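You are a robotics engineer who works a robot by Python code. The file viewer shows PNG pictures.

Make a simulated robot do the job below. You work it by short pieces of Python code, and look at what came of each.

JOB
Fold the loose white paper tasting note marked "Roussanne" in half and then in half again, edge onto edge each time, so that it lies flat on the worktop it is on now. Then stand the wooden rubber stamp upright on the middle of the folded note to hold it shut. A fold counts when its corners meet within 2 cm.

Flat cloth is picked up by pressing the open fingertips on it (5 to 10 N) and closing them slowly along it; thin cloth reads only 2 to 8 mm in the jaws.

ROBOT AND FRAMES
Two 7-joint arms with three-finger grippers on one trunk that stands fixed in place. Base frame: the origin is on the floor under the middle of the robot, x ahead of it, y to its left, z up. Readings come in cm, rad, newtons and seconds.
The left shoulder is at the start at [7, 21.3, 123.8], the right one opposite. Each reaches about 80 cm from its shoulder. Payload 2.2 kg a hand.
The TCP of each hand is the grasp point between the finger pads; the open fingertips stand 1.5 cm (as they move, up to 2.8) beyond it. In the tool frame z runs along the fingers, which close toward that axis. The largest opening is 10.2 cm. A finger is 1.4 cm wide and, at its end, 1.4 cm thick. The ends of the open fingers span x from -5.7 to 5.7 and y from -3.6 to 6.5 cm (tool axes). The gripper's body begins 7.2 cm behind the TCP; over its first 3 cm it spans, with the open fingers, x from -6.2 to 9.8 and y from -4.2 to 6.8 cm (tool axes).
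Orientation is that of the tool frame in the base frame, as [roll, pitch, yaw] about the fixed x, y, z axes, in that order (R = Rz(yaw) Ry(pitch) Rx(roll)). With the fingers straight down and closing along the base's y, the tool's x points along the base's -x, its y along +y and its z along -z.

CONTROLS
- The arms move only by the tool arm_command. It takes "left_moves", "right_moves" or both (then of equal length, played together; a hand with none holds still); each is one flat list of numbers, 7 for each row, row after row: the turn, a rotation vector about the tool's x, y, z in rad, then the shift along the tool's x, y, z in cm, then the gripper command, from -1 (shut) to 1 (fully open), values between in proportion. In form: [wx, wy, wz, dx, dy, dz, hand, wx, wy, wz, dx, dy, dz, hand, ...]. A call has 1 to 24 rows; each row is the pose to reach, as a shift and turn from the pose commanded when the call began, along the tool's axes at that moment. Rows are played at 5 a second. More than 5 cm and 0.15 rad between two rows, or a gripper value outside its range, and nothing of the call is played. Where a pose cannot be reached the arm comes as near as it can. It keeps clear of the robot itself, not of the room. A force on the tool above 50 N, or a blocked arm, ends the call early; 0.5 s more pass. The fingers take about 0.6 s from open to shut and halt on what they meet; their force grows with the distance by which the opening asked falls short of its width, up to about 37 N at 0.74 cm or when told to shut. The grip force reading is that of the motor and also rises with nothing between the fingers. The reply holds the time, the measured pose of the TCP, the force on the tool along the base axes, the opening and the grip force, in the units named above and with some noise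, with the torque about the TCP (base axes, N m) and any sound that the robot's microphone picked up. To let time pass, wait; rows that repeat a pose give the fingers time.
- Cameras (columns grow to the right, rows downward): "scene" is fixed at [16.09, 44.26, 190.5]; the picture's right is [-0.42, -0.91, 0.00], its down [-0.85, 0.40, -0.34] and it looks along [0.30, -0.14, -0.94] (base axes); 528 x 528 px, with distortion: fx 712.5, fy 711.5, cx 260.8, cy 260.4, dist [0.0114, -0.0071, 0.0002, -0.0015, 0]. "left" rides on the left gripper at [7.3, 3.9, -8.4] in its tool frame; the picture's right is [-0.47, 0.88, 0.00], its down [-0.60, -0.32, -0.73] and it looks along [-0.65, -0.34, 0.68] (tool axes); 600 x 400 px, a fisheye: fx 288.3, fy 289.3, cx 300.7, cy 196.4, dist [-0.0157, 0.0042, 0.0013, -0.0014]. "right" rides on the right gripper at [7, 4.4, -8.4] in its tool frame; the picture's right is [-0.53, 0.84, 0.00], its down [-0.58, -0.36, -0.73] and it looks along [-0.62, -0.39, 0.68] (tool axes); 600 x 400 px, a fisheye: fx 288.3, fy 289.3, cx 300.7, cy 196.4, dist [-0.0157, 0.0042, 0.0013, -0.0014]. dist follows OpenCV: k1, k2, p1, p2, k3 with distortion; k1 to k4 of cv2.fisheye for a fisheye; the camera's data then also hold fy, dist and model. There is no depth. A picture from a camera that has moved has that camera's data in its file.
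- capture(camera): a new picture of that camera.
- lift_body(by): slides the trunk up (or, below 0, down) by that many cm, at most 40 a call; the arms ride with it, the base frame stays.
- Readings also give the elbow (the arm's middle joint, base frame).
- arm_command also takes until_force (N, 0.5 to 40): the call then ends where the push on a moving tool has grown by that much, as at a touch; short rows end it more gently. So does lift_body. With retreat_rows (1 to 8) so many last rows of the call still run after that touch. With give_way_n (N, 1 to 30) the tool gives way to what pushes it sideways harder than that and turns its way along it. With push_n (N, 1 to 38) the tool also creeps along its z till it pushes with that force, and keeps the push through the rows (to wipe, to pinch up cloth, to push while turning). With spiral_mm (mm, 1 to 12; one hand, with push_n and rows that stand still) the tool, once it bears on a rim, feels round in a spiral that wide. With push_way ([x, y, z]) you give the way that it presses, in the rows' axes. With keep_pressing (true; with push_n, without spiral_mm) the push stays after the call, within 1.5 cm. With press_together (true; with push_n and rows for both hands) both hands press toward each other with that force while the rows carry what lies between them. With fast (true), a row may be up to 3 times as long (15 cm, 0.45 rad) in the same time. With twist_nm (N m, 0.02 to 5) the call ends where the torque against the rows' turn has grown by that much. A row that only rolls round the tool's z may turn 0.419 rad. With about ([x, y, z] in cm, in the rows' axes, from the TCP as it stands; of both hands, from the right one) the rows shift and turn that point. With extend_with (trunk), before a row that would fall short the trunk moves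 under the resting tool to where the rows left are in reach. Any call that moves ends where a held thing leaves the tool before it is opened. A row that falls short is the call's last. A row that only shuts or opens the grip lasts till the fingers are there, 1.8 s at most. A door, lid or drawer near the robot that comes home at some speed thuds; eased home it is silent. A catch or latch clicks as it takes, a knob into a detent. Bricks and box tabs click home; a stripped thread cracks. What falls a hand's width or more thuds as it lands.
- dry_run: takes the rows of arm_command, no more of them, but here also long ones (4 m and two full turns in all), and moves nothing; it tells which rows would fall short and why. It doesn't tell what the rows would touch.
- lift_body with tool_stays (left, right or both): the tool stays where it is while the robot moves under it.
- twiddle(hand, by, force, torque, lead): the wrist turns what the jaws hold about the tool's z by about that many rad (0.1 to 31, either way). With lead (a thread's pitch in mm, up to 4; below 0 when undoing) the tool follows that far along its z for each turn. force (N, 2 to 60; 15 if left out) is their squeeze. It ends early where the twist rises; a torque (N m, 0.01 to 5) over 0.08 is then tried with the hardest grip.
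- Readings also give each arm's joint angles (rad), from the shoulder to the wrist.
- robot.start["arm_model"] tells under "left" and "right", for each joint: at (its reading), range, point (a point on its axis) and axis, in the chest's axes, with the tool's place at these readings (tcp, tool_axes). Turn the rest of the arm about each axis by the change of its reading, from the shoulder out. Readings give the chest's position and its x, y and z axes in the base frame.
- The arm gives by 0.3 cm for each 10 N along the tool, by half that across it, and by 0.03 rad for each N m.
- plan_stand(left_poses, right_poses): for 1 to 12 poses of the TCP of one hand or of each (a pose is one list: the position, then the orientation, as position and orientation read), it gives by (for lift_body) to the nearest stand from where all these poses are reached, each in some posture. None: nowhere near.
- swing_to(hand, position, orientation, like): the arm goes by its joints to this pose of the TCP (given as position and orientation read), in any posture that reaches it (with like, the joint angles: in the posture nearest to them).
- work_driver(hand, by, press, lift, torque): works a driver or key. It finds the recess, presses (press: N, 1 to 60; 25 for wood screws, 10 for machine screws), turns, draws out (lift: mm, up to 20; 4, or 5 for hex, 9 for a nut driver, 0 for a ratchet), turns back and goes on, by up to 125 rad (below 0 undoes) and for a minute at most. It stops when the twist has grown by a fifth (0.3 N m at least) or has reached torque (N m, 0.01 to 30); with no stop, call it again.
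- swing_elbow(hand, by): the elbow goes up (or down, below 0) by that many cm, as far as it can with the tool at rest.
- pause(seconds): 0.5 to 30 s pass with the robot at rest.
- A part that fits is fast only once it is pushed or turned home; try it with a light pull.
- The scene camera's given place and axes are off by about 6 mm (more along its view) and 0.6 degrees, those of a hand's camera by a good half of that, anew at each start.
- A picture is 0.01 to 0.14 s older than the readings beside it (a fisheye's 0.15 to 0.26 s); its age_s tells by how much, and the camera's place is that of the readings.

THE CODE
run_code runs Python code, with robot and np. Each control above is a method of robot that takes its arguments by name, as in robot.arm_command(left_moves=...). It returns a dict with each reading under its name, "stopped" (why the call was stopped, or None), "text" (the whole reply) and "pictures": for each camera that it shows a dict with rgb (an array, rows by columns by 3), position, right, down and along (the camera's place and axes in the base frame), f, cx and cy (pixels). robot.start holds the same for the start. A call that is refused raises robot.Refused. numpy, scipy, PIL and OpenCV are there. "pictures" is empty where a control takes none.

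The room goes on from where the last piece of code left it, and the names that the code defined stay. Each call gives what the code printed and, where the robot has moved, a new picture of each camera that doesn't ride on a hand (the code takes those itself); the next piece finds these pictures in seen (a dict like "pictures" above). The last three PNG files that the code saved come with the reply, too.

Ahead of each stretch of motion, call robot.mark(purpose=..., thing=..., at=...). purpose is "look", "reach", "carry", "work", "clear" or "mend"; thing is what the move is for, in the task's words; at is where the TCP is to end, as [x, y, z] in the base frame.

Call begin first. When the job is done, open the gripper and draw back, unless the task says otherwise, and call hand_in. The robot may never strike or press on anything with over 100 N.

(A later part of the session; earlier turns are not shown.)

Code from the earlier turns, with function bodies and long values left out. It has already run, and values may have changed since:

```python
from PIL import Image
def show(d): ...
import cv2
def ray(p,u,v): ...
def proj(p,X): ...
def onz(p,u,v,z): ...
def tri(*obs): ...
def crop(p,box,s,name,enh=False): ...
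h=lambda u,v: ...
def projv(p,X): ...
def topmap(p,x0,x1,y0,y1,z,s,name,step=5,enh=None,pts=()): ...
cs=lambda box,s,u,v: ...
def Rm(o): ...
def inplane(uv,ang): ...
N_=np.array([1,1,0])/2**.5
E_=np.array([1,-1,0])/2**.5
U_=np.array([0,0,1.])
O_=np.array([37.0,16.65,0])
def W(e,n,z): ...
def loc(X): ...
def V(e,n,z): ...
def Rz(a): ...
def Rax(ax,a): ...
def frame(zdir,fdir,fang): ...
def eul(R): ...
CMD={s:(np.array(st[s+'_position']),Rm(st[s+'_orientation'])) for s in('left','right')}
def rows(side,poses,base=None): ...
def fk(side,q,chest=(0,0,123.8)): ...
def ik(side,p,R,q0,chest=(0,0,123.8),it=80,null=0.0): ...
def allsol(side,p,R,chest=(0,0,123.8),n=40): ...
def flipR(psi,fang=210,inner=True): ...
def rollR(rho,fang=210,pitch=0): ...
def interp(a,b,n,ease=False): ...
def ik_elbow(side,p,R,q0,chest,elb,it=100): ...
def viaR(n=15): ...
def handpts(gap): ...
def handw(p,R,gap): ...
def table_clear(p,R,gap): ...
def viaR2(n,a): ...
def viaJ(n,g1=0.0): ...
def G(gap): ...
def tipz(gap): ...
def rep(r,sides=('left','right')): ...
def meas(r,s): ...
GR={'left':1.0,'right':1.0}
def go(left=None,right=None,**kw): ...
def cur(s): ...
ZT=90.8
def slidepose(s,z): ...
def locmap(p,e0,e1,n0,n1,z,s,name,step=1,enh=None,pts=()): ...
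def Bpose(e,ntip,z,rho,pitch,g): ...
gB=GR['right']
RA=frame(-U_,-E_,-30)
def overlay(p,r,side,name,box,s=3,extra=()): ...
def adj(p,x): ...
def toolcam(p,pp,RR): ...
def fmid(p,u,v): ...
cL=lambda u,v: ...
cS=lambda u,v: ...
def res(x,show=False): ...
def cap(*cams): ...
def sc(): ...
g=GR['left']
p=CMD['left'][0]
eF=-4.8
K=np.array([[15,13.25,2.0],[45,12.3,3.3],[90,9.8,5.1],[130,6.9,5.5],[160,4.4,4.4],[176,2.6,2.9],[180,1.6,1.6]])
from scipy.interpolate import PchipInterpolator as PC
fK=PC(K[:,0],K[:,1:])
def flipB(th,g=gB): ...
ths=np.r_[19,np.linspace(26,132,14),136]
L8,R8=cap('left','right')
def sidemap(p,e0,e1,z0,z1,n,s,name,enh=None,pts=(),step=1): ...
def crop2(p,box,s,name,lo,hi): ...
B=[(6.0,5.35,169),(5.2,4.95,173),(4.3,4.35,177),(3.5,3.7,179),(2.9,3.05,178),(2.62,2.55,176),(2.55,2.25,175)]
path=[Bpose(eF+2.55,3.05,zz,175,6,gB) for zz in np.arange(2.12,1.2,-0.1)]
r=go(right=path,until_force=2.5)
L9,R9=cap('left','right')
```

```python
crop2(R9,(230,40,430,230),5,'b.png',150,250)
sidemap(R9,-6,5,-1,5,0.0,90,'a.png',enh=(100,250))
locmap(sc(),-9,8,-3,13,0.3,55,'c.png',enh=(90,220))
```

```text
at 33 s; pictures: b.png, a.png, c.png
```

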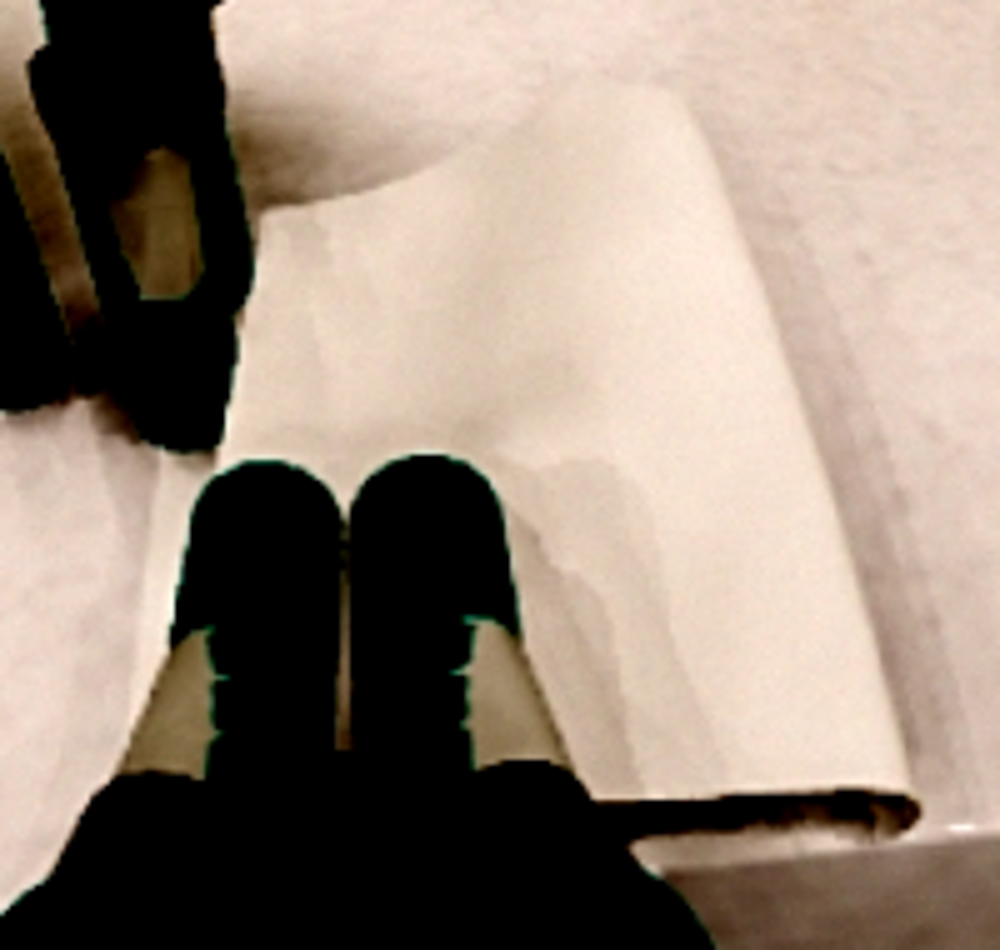

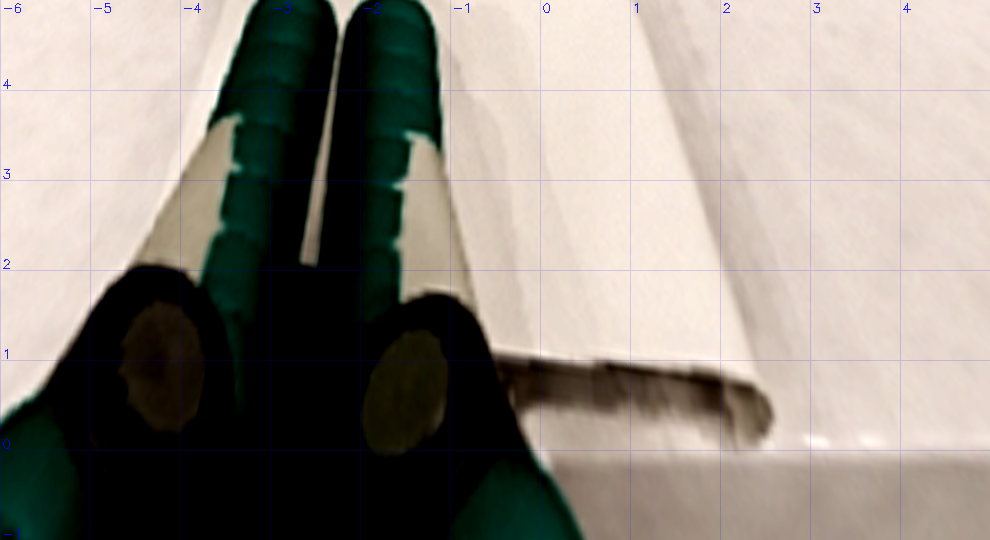

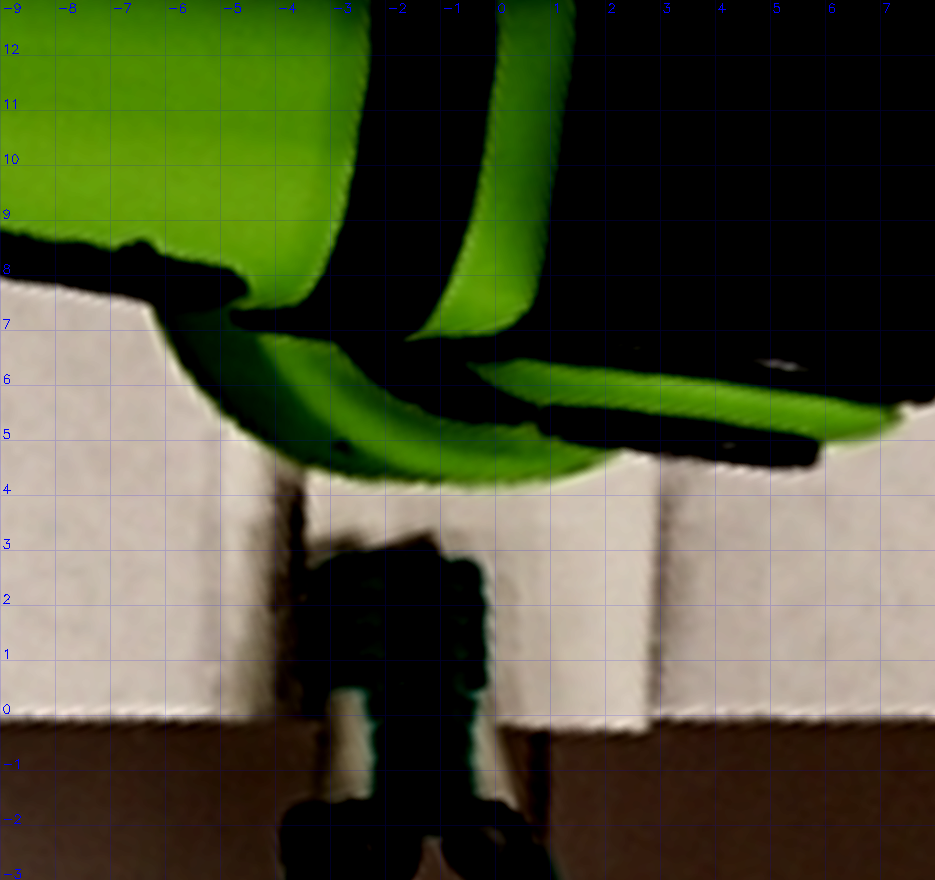

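```python
c=lambda u,v:cs((230,40),5,u,v)
for uv in [(157,458),(143,580),(130,700)]: print('bottom edge',loc(onz(R9,*c(*uv),ZT+0.05)))
X,e=tri((R9,*c(261,211)),(L9,*h(710,301))); print('top inner corner',loc(X),e)
for z in (0.8,1.1,1.4): print(z,loc(onz(R9,*c(218,470),ZT+z)))
crop2(L9,(230,170,330,270),10,'a.png',60,250)
print(loc(onz(L9,*h(505,470),ZT+0.05)))
```

```text
bottom edge [-5.2   6.71  0.05]
bottom edge [-5.18  4.49  0.05]
bottom edge [-5.17  2.66  0.05]
top inner corner [-3.61 10.64  1.3 ] [0.2, 0.2]
0.8 [-4.18  5.39  0.8 ]
1.1 [-4.1   5.02  1.1 ]
1.4 [-4.02  4.65  1.4 ]
[-3.91  0.3   0.05]
at 33 s; pictures: a.png
```

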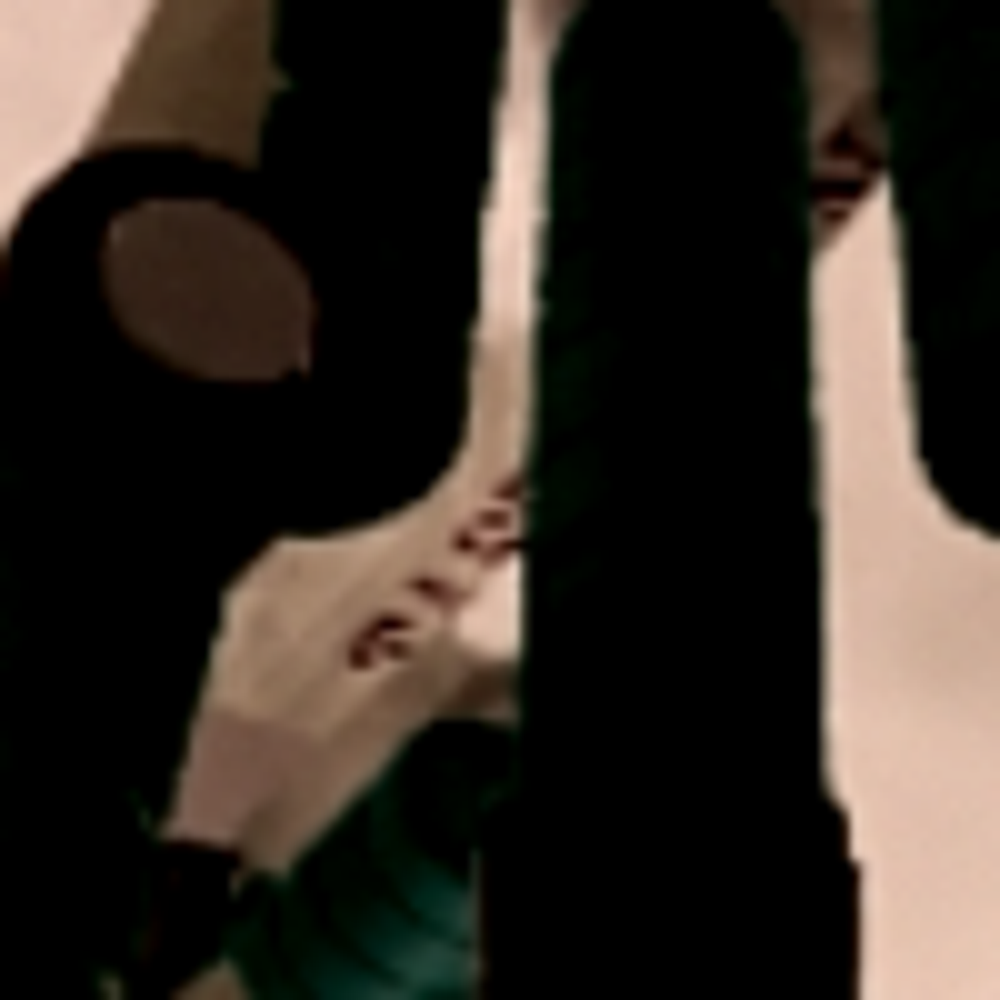

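```python
pB,RB,_=Bpose(eF+2.55,3.05,1.83,175,6,gB); CMD['right']=(pB,RB)
def way(side): return [float(v) for v in CMD[side][1].T@(-U_)]
robot.mark(purpose='work',thing='tasting note',at=list(map(float,pB)))
r=go(right=[(pB,RB,gB)]*3,push_n=3,push_way=way('right'),keep_pressing=True)
pB=np.r_[pB[:2],CMD['right'][0][2]]; CMD['right']=(pB,RB)
assert r['right_force'][2]>1.0
gapC=5.6; rC=(gapC-0.25)/2+0.85
RC=Rz(-60)@RA
def Apair(e,n,ztip,g=None): return (W(e+rC/2,n,2.85+ztip),RC,G(gapC) if g is None else g)
a=cur('left'); tg=Apair(0.6,5.3,4.3); lp=[]
zs=[0.8,2.0,3.3,4.2,4.6,4.7,4.6,4.45,4.3]; us=[-0.02,-0.03,0.03,0.17,0.38,0.6,0.8,0.94,1]; ts=[0,0.05,0.17,0.31,0.45,0.59,0.73,0.87,1]
for z,u,t in zip(zs,us,ts):
    p=a[0]*(1-u)+tg[0]*u; p[2]=ZT+2.85+z; lp.append((p,Rz(-60*t)@RA,a[2]+(tg[2]-a[2])*t))
print(robot.dry_run(left_moves=rows('left',lp+[Apair(1.75,5.3,0)]))['text'])
robot.mark(purpose='reach',thing='tasting note',at=list(map(float,tg[0])))
r=go(left=lp); rep(r,['right'])
def rollpath(pB,RB,degs,g):
    off=np.array([0.9*np.cos(np.radians(210)),0.9*np.sin(np.radians(210)),2.4]); cS=pB+RB@off; out=[]
    for d in degs:
        R=RB@Rz(-d); out.append((cS-E_*0.72*np.radians(d)-R@off,R,g))
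    return out
rp=rollpath(pB,RB,[5,13,21,29,37,43,45],gB)
print(robot.dry_run(right_moves=rows('right',rp))['text'])
robot.mark(purpose='work',thing='tasting note',at=list(map(float,rp[-1][0])))
r=go(right=rp,push_n=3,push_way=way('right'),keep_pressing=True)
CMD['right']=(np.r_[rp[-1][0][:2],CMD['right'][0][2]],rp[-1][1]); print(loc(rp[-1][0]))
L10,R10=cap('left','right')
sidemap(L10,-7,6,-1,6,10.55,75,'a.png',enh=(60,255))
```

```text
t 34.0 stopped None
right loc [-2.23  0.4   1.96] F [0.5, 0.5, 3.8] M [0.09, -0.02, -0.02] gap 0.07 gf 35.1 q [1.094, -0.049, -2.257, 1.803, -0.667, -1.377, -1.574] elb [ 20.88 -27.26  17.69]
every row is in reach
t 36.4 stopped None
left loc [2.38 5.31 6.94] F [0.9, 0.6, 0.0] M [0.0, 0.02, 0.01] gap 5.38 gf 0.1 q [1.126, 0.838, -1.183, 2.011, 1.328, -1.737, -1.264] elb [-24.69  11.19  24.49]
t 36.4 stopped None
right loc [-2.19  0.42  2.18] F [-0.8, -0.6, 3.1] M [0.08, -0.02, -0.02] gap 0.07 gf 35.5 q [1.098, -0.047, -2.257, 1.808, -0.661, -1.375, -1.576] elb [ 21.54 -27.17  17.79]
every row is in reach
t 38.3 stopped None
right loc [-3.39  0.33  1.82] F [-0.4, -0.5, 5.5] M [0.07, -0.07, -0.02] gap 0.07 gf 35.1 q [1.22, -0.218, -2.417, 1.782, -0.529, -1.51, -2.19] elb [ 18.38 -23.35  20.77]
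[-3.47  0.34  1.75]
at 39 s; pictures: scene, left.png, right.png, a.png
```

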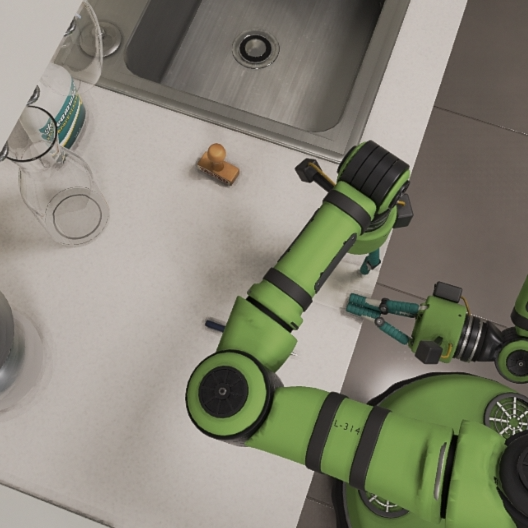

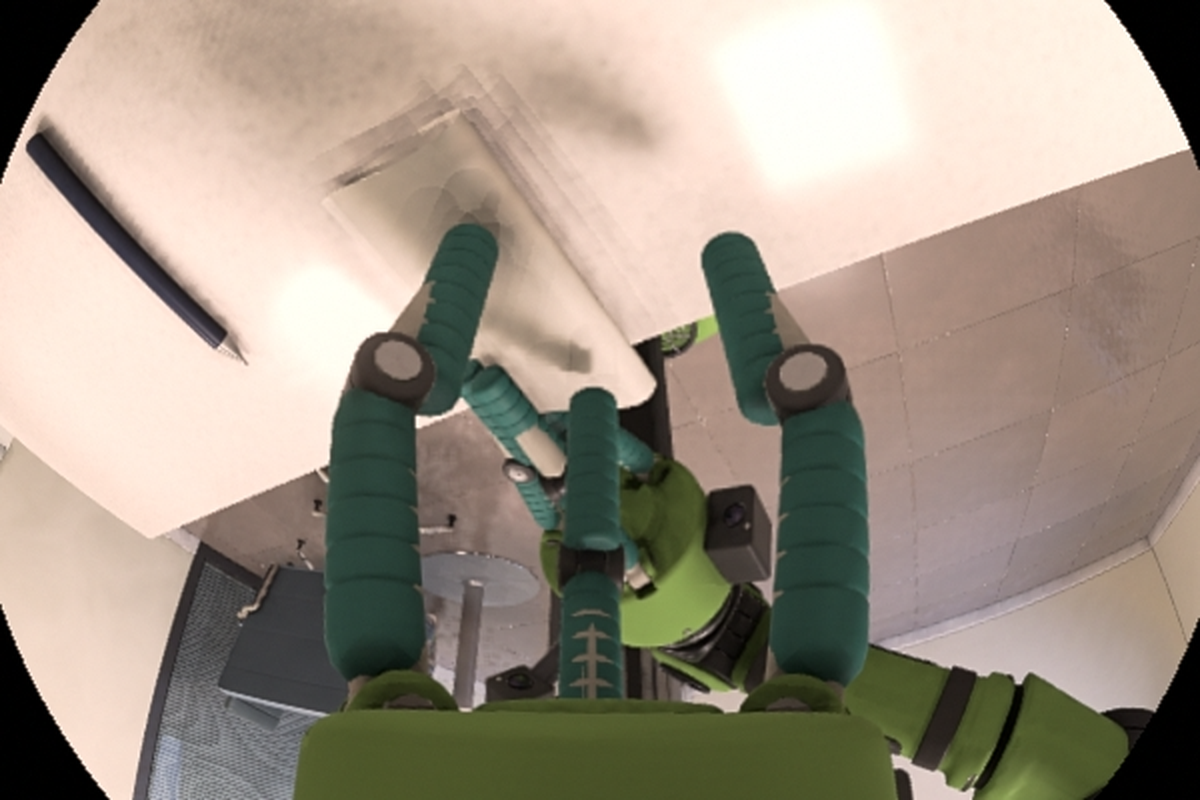

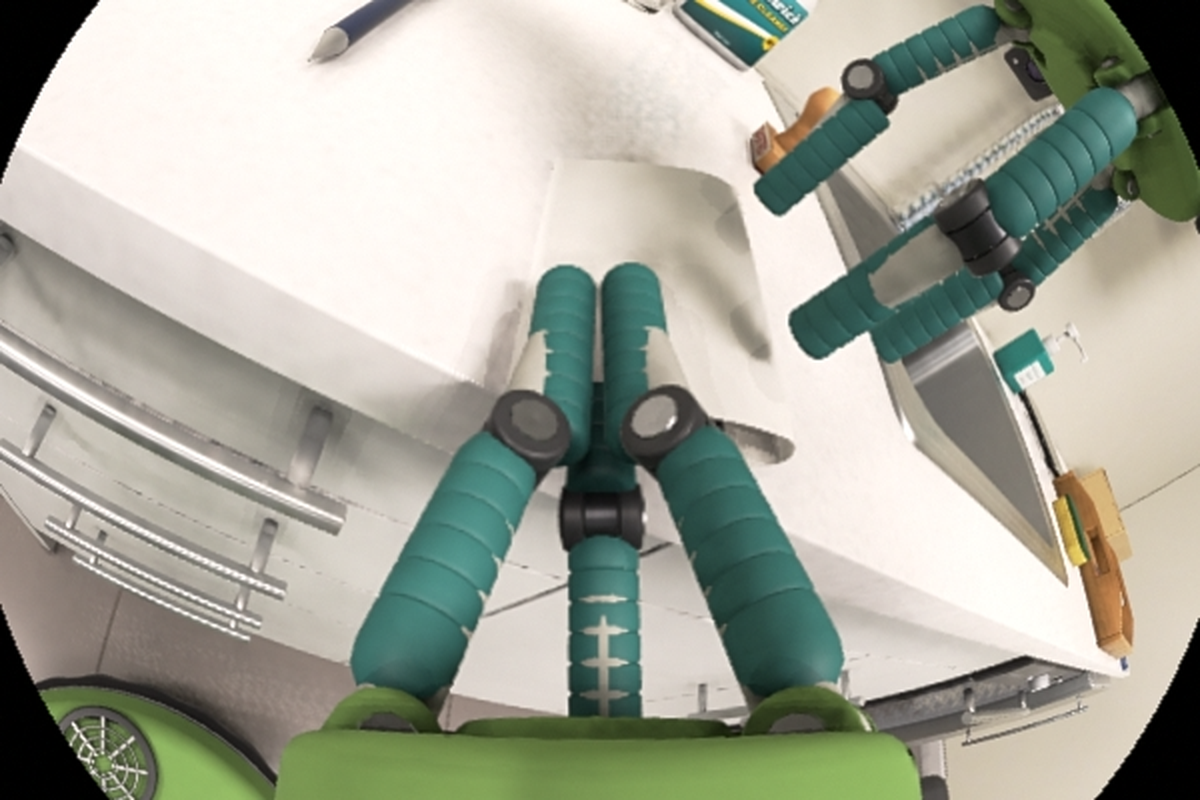

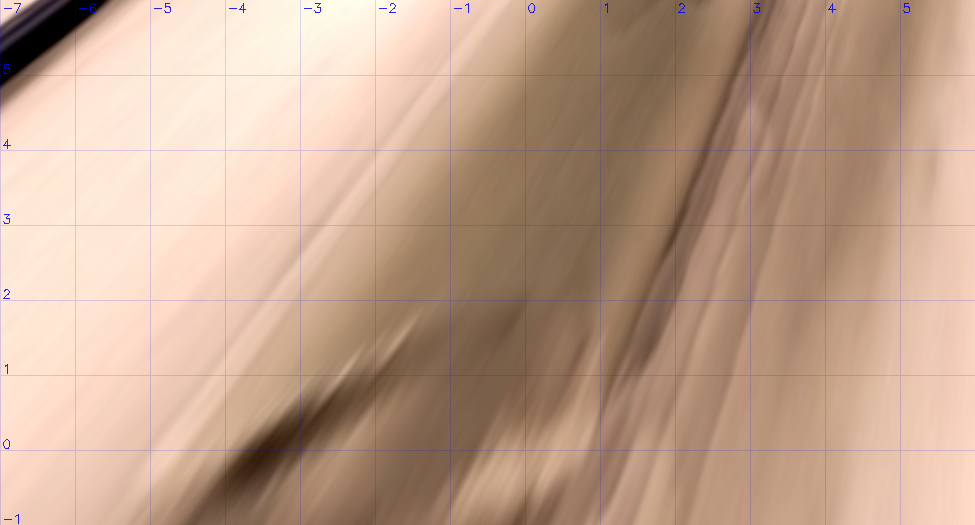

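```python
crop2(L10,(140,20,340,220),5,'a.png',110,255); crop2(R10,(230,60,410,250),5,'b.png',120,255)
locmap(sc(),-9,8,-3,13,0.3,55,'c.png',enh=(110,220))
```

```text
at 39 s; pictures: a.png, b.png, c.png
```

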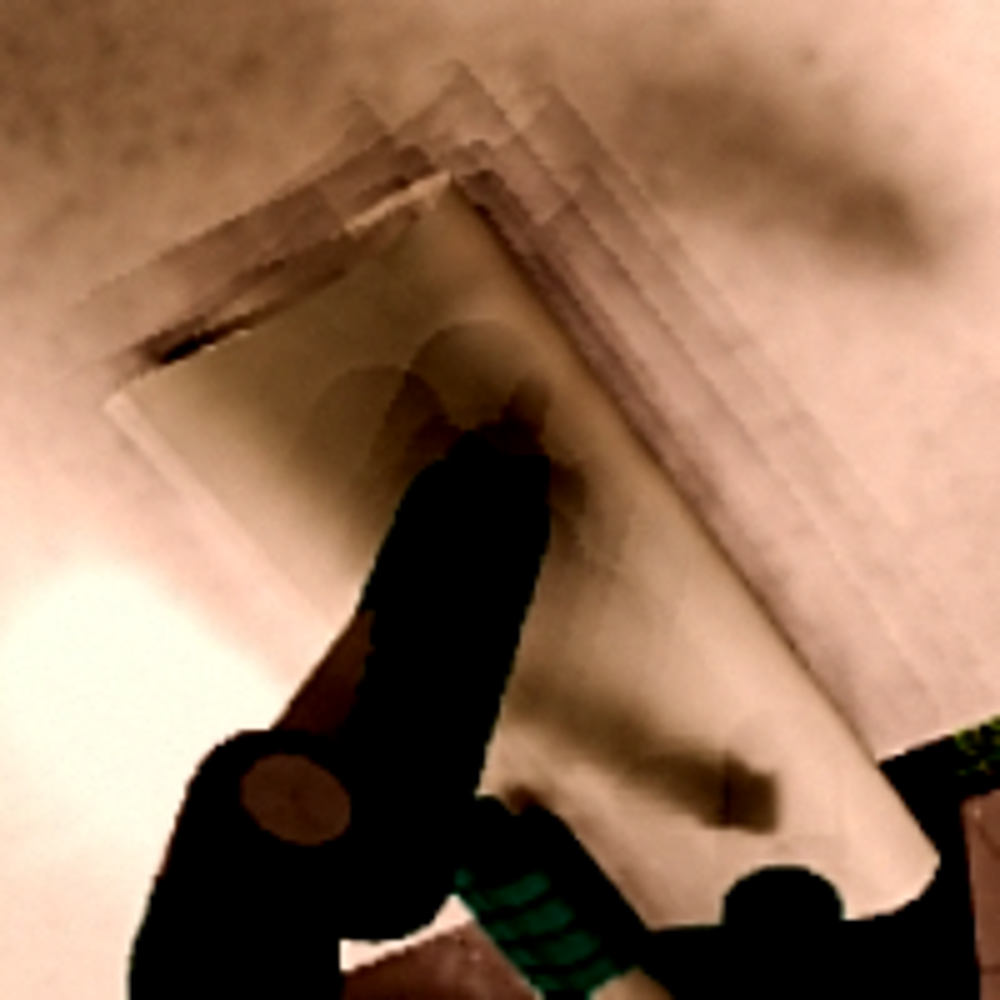

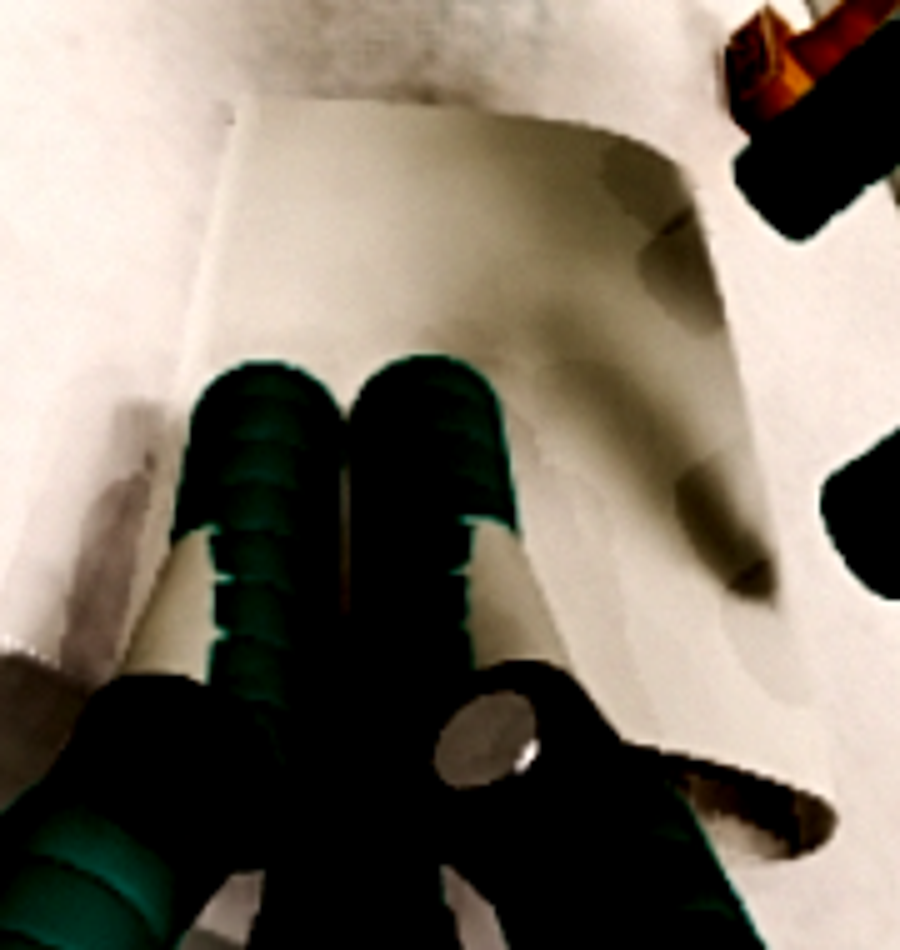

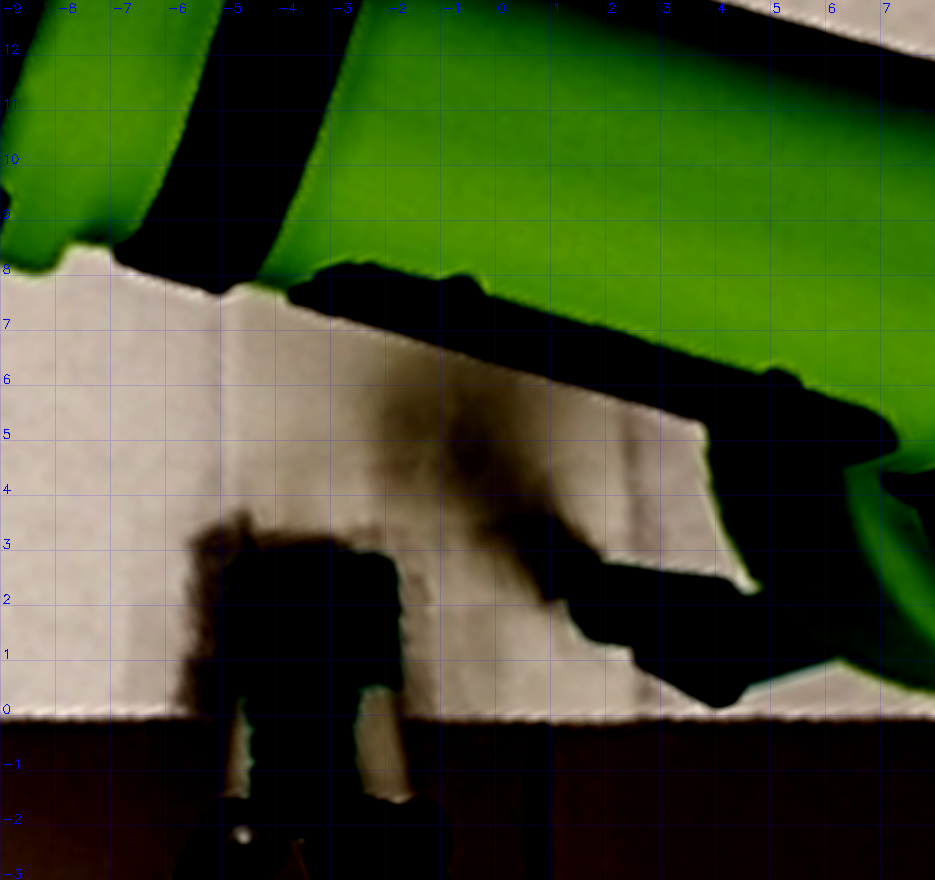

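```python
lp=[Apair(e,5.3,z) for e,z in[(0.65,3.6),(0.8,2.8),(1.0,2.1),(1.25,1.5),(1.45,1.0),(1.6,0.65),(1.68,0.4)]]
robot.mark(purpose='work',thing='tasting note',at=list(map(float,Apair(1.7,5.3,0.1)[0])))
r=go(left=lp)
p=lp[-1][0]
r=go(left=[lp[-1]]*6,push_n=10,keep_pressing=True); rep(r,['right'])
CMD['left']=(np.r_[p[:2],CMD['left'][0][2]],RC)
L11,R11=cap('left','right')
```

```text
t 40.9 stopped None
left loc [3.24 5.25 3.05] F [-0.2, -0.7, -0.5] M [0.01, 0.01, -0.03] gap 5.38 gf 0.2 q [1.068, 0.801, -1.227, 1.948, 1.244, -1.667, -1.286] elb [-23.94  10.74  22.96]
t 42.3 stopped None
left loc [3.47 5.25 2.92] F [0.0, 1.8, 10.5] M [0.14, 0.14, -0.04] gap 5.38 gf 0.8 q [1.063, 0.796, -1.23, 1.943, 1.236, -1.667, -1.288] elb [-23.55  10.71  22.58]
t 42.3 stopped None
right loc [-3.34  0.31  1.82] F [0.2, 0.7, 3.5] M [0.1, -0.09, -0.01] gap 0.07 gf 35.8 q [1.222, -0.216, -2.417, 1.782, -0.527, -1.51, -2.19] elb [ 18.53 -23.72  21.  ]
at 42 s; pictures: scene, left.png, right.png
```

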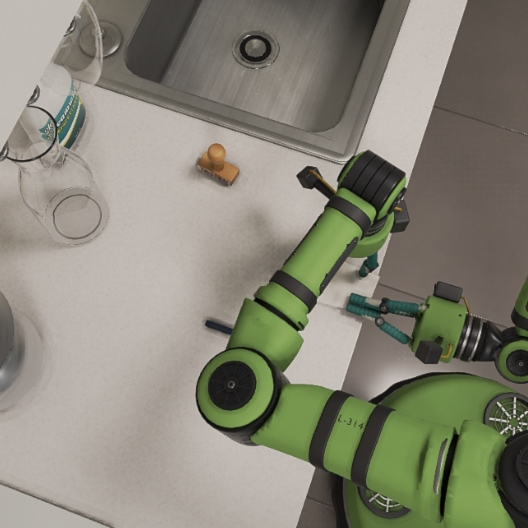

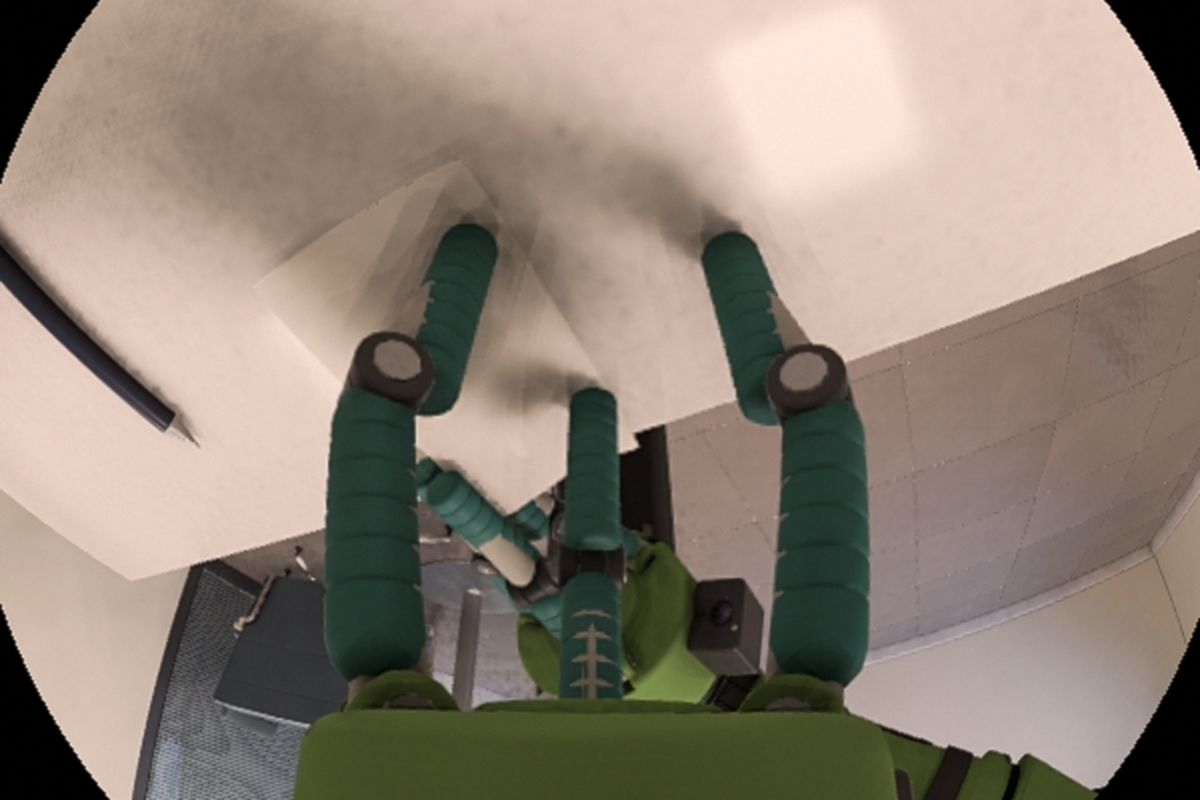

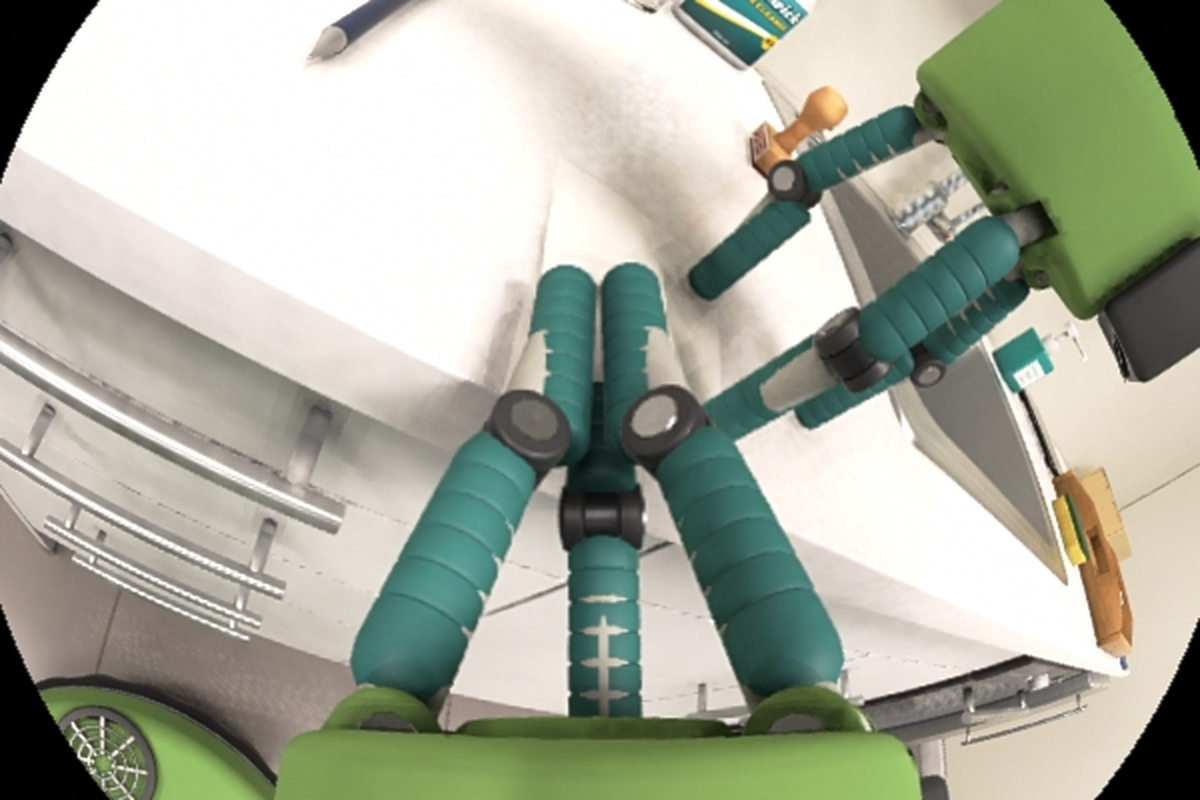

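```python
pB,RB=CMD['right']; dS=RB@np.array([np.cos(np.radians(210)),np.sin(np.radians(210)),0]); print(dS@np.c_[E_,N_,U_])
zb=RB[:,2]; gO=1.4; dr=(gO-0.25-0.07)/2
rp=[(pB+U_*0.15,RB,gB),(pB+U_*0.2-dS*dr*0.6,RB,G(0.9)),(pB+U_*0.2-dS*dr,RB,G(gO)),(pB+U_*0.2-dS*dr,RB,G(gO))]
for d in (0.5,1.4,2.5,3.6,4.5,5.0): rp.append((pB+U_*0.2-dS*dr-N_*d,RB,G(gO)))
print(robot.dry_run(right_moves=rows('right',rp))['text'])
robot.mark(purpose='clear',thing='tasting note',at=list(map(float,rp[-1][0])))
r=go(right=rp); rep(r,['left'])
L12,R12=cap('left','right')
locmap(L12,-8,6,-2,13,0.1,60,'a.png',enh=(120,250))
```

```text
[ 0.64 -0.08 -0.76]
every row is in reach
t 45.6 stopped None
right loc [-3.71 -4.45  2.34] F [-0.2, 0.5, -0.3] M [0.0, 0.02, -0.01] gap 1.17 gf 0.0 q [1.037, -0.014, -2.302, 1.943, -0.726, -1.501, -2.442] elb [ 21.68 -28.58  16.03]
t 45.6 stopped None
left loc [3.49 5.27 2.92] F [-0.4, 0.4, 9.9] M [0.17, 0.17, -0.01] gap 5.38 gf 1.4 q [1.063, 0.796, -1.23, 1.941, 1.236, -1.665, -1.288] elb [-23.8   10.63  22.87]
at 46 s; pictures: scene, left.png, right.png, a.png
```

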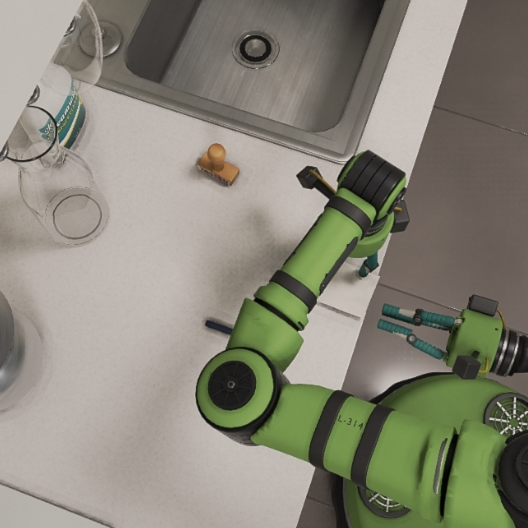

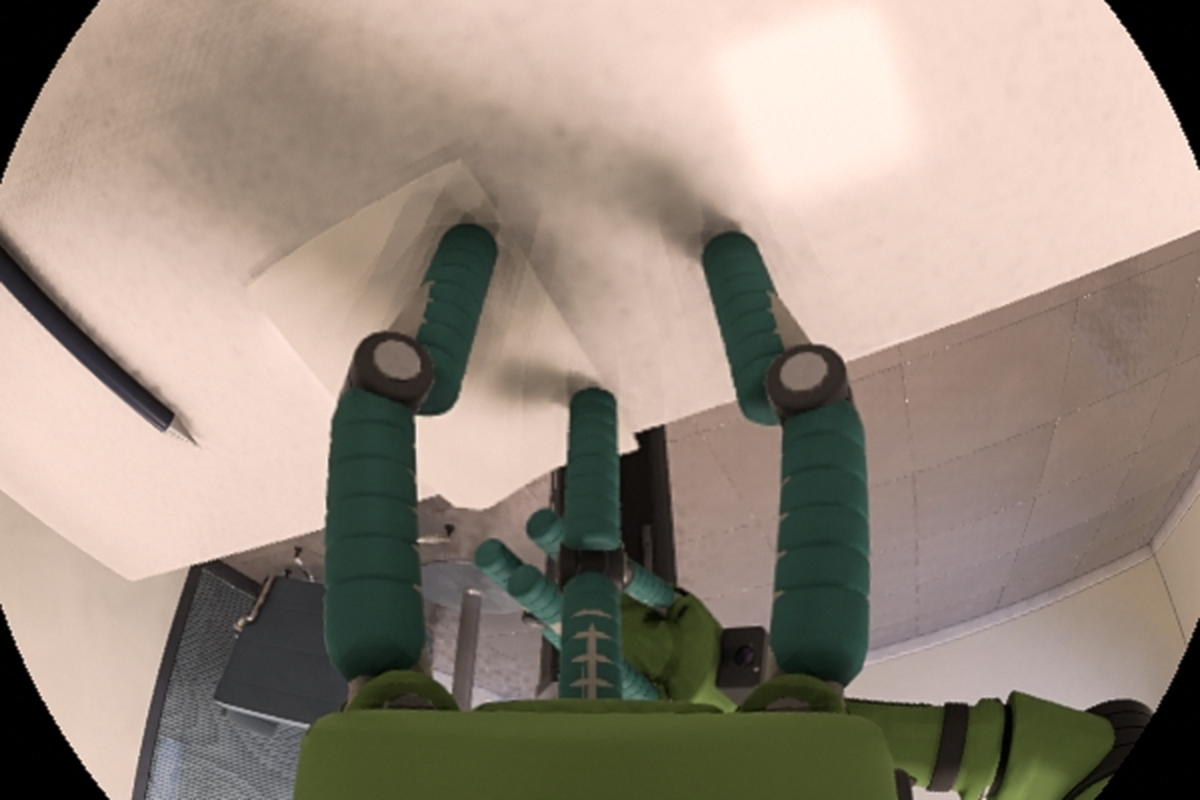

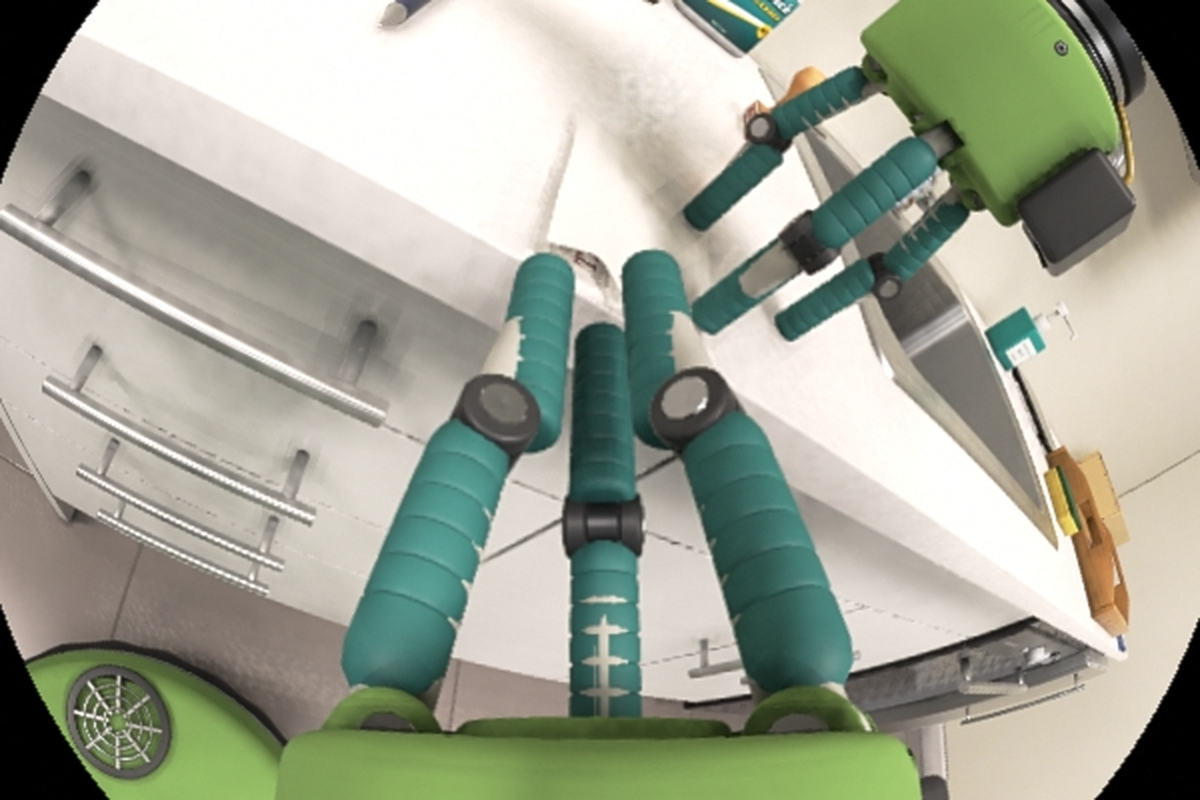

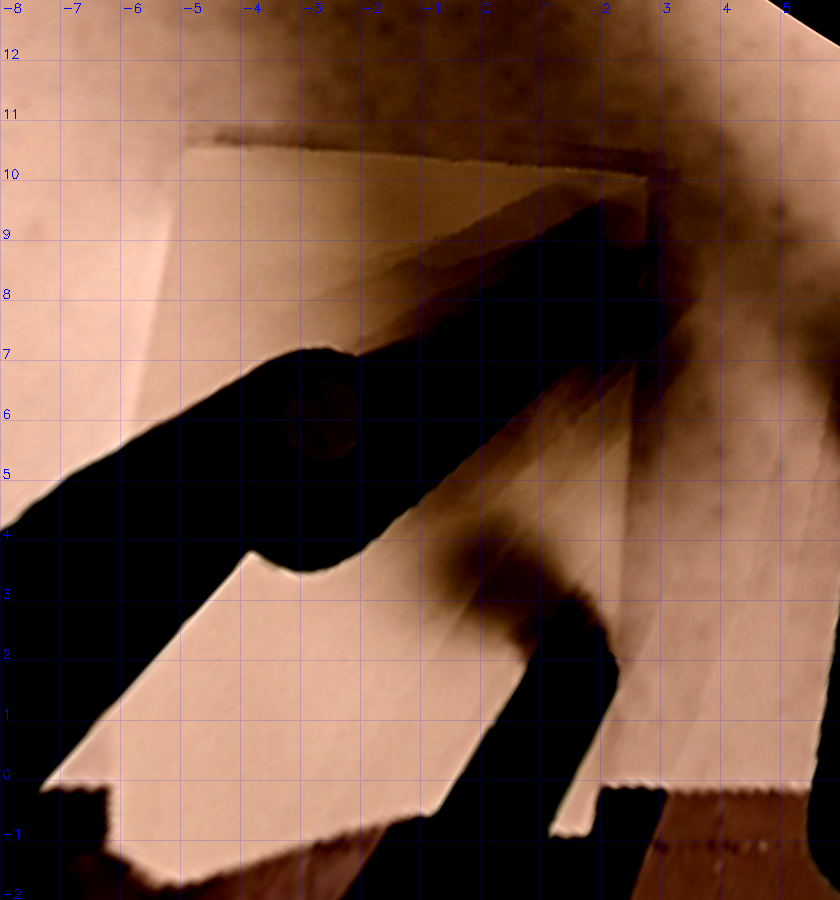

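```python
S12=sc()
crop2(R12,(250,40,390,190),7,'b.png',150,255); locmap(S12,-9,8,-3,13,0.1,55,'c.png',enh=(120,215)); crop2(L12,(110,60,340,280),5,'a.png',120,240)
```

```text
at 46 s; pictures: b.png, c.png, a.png
```

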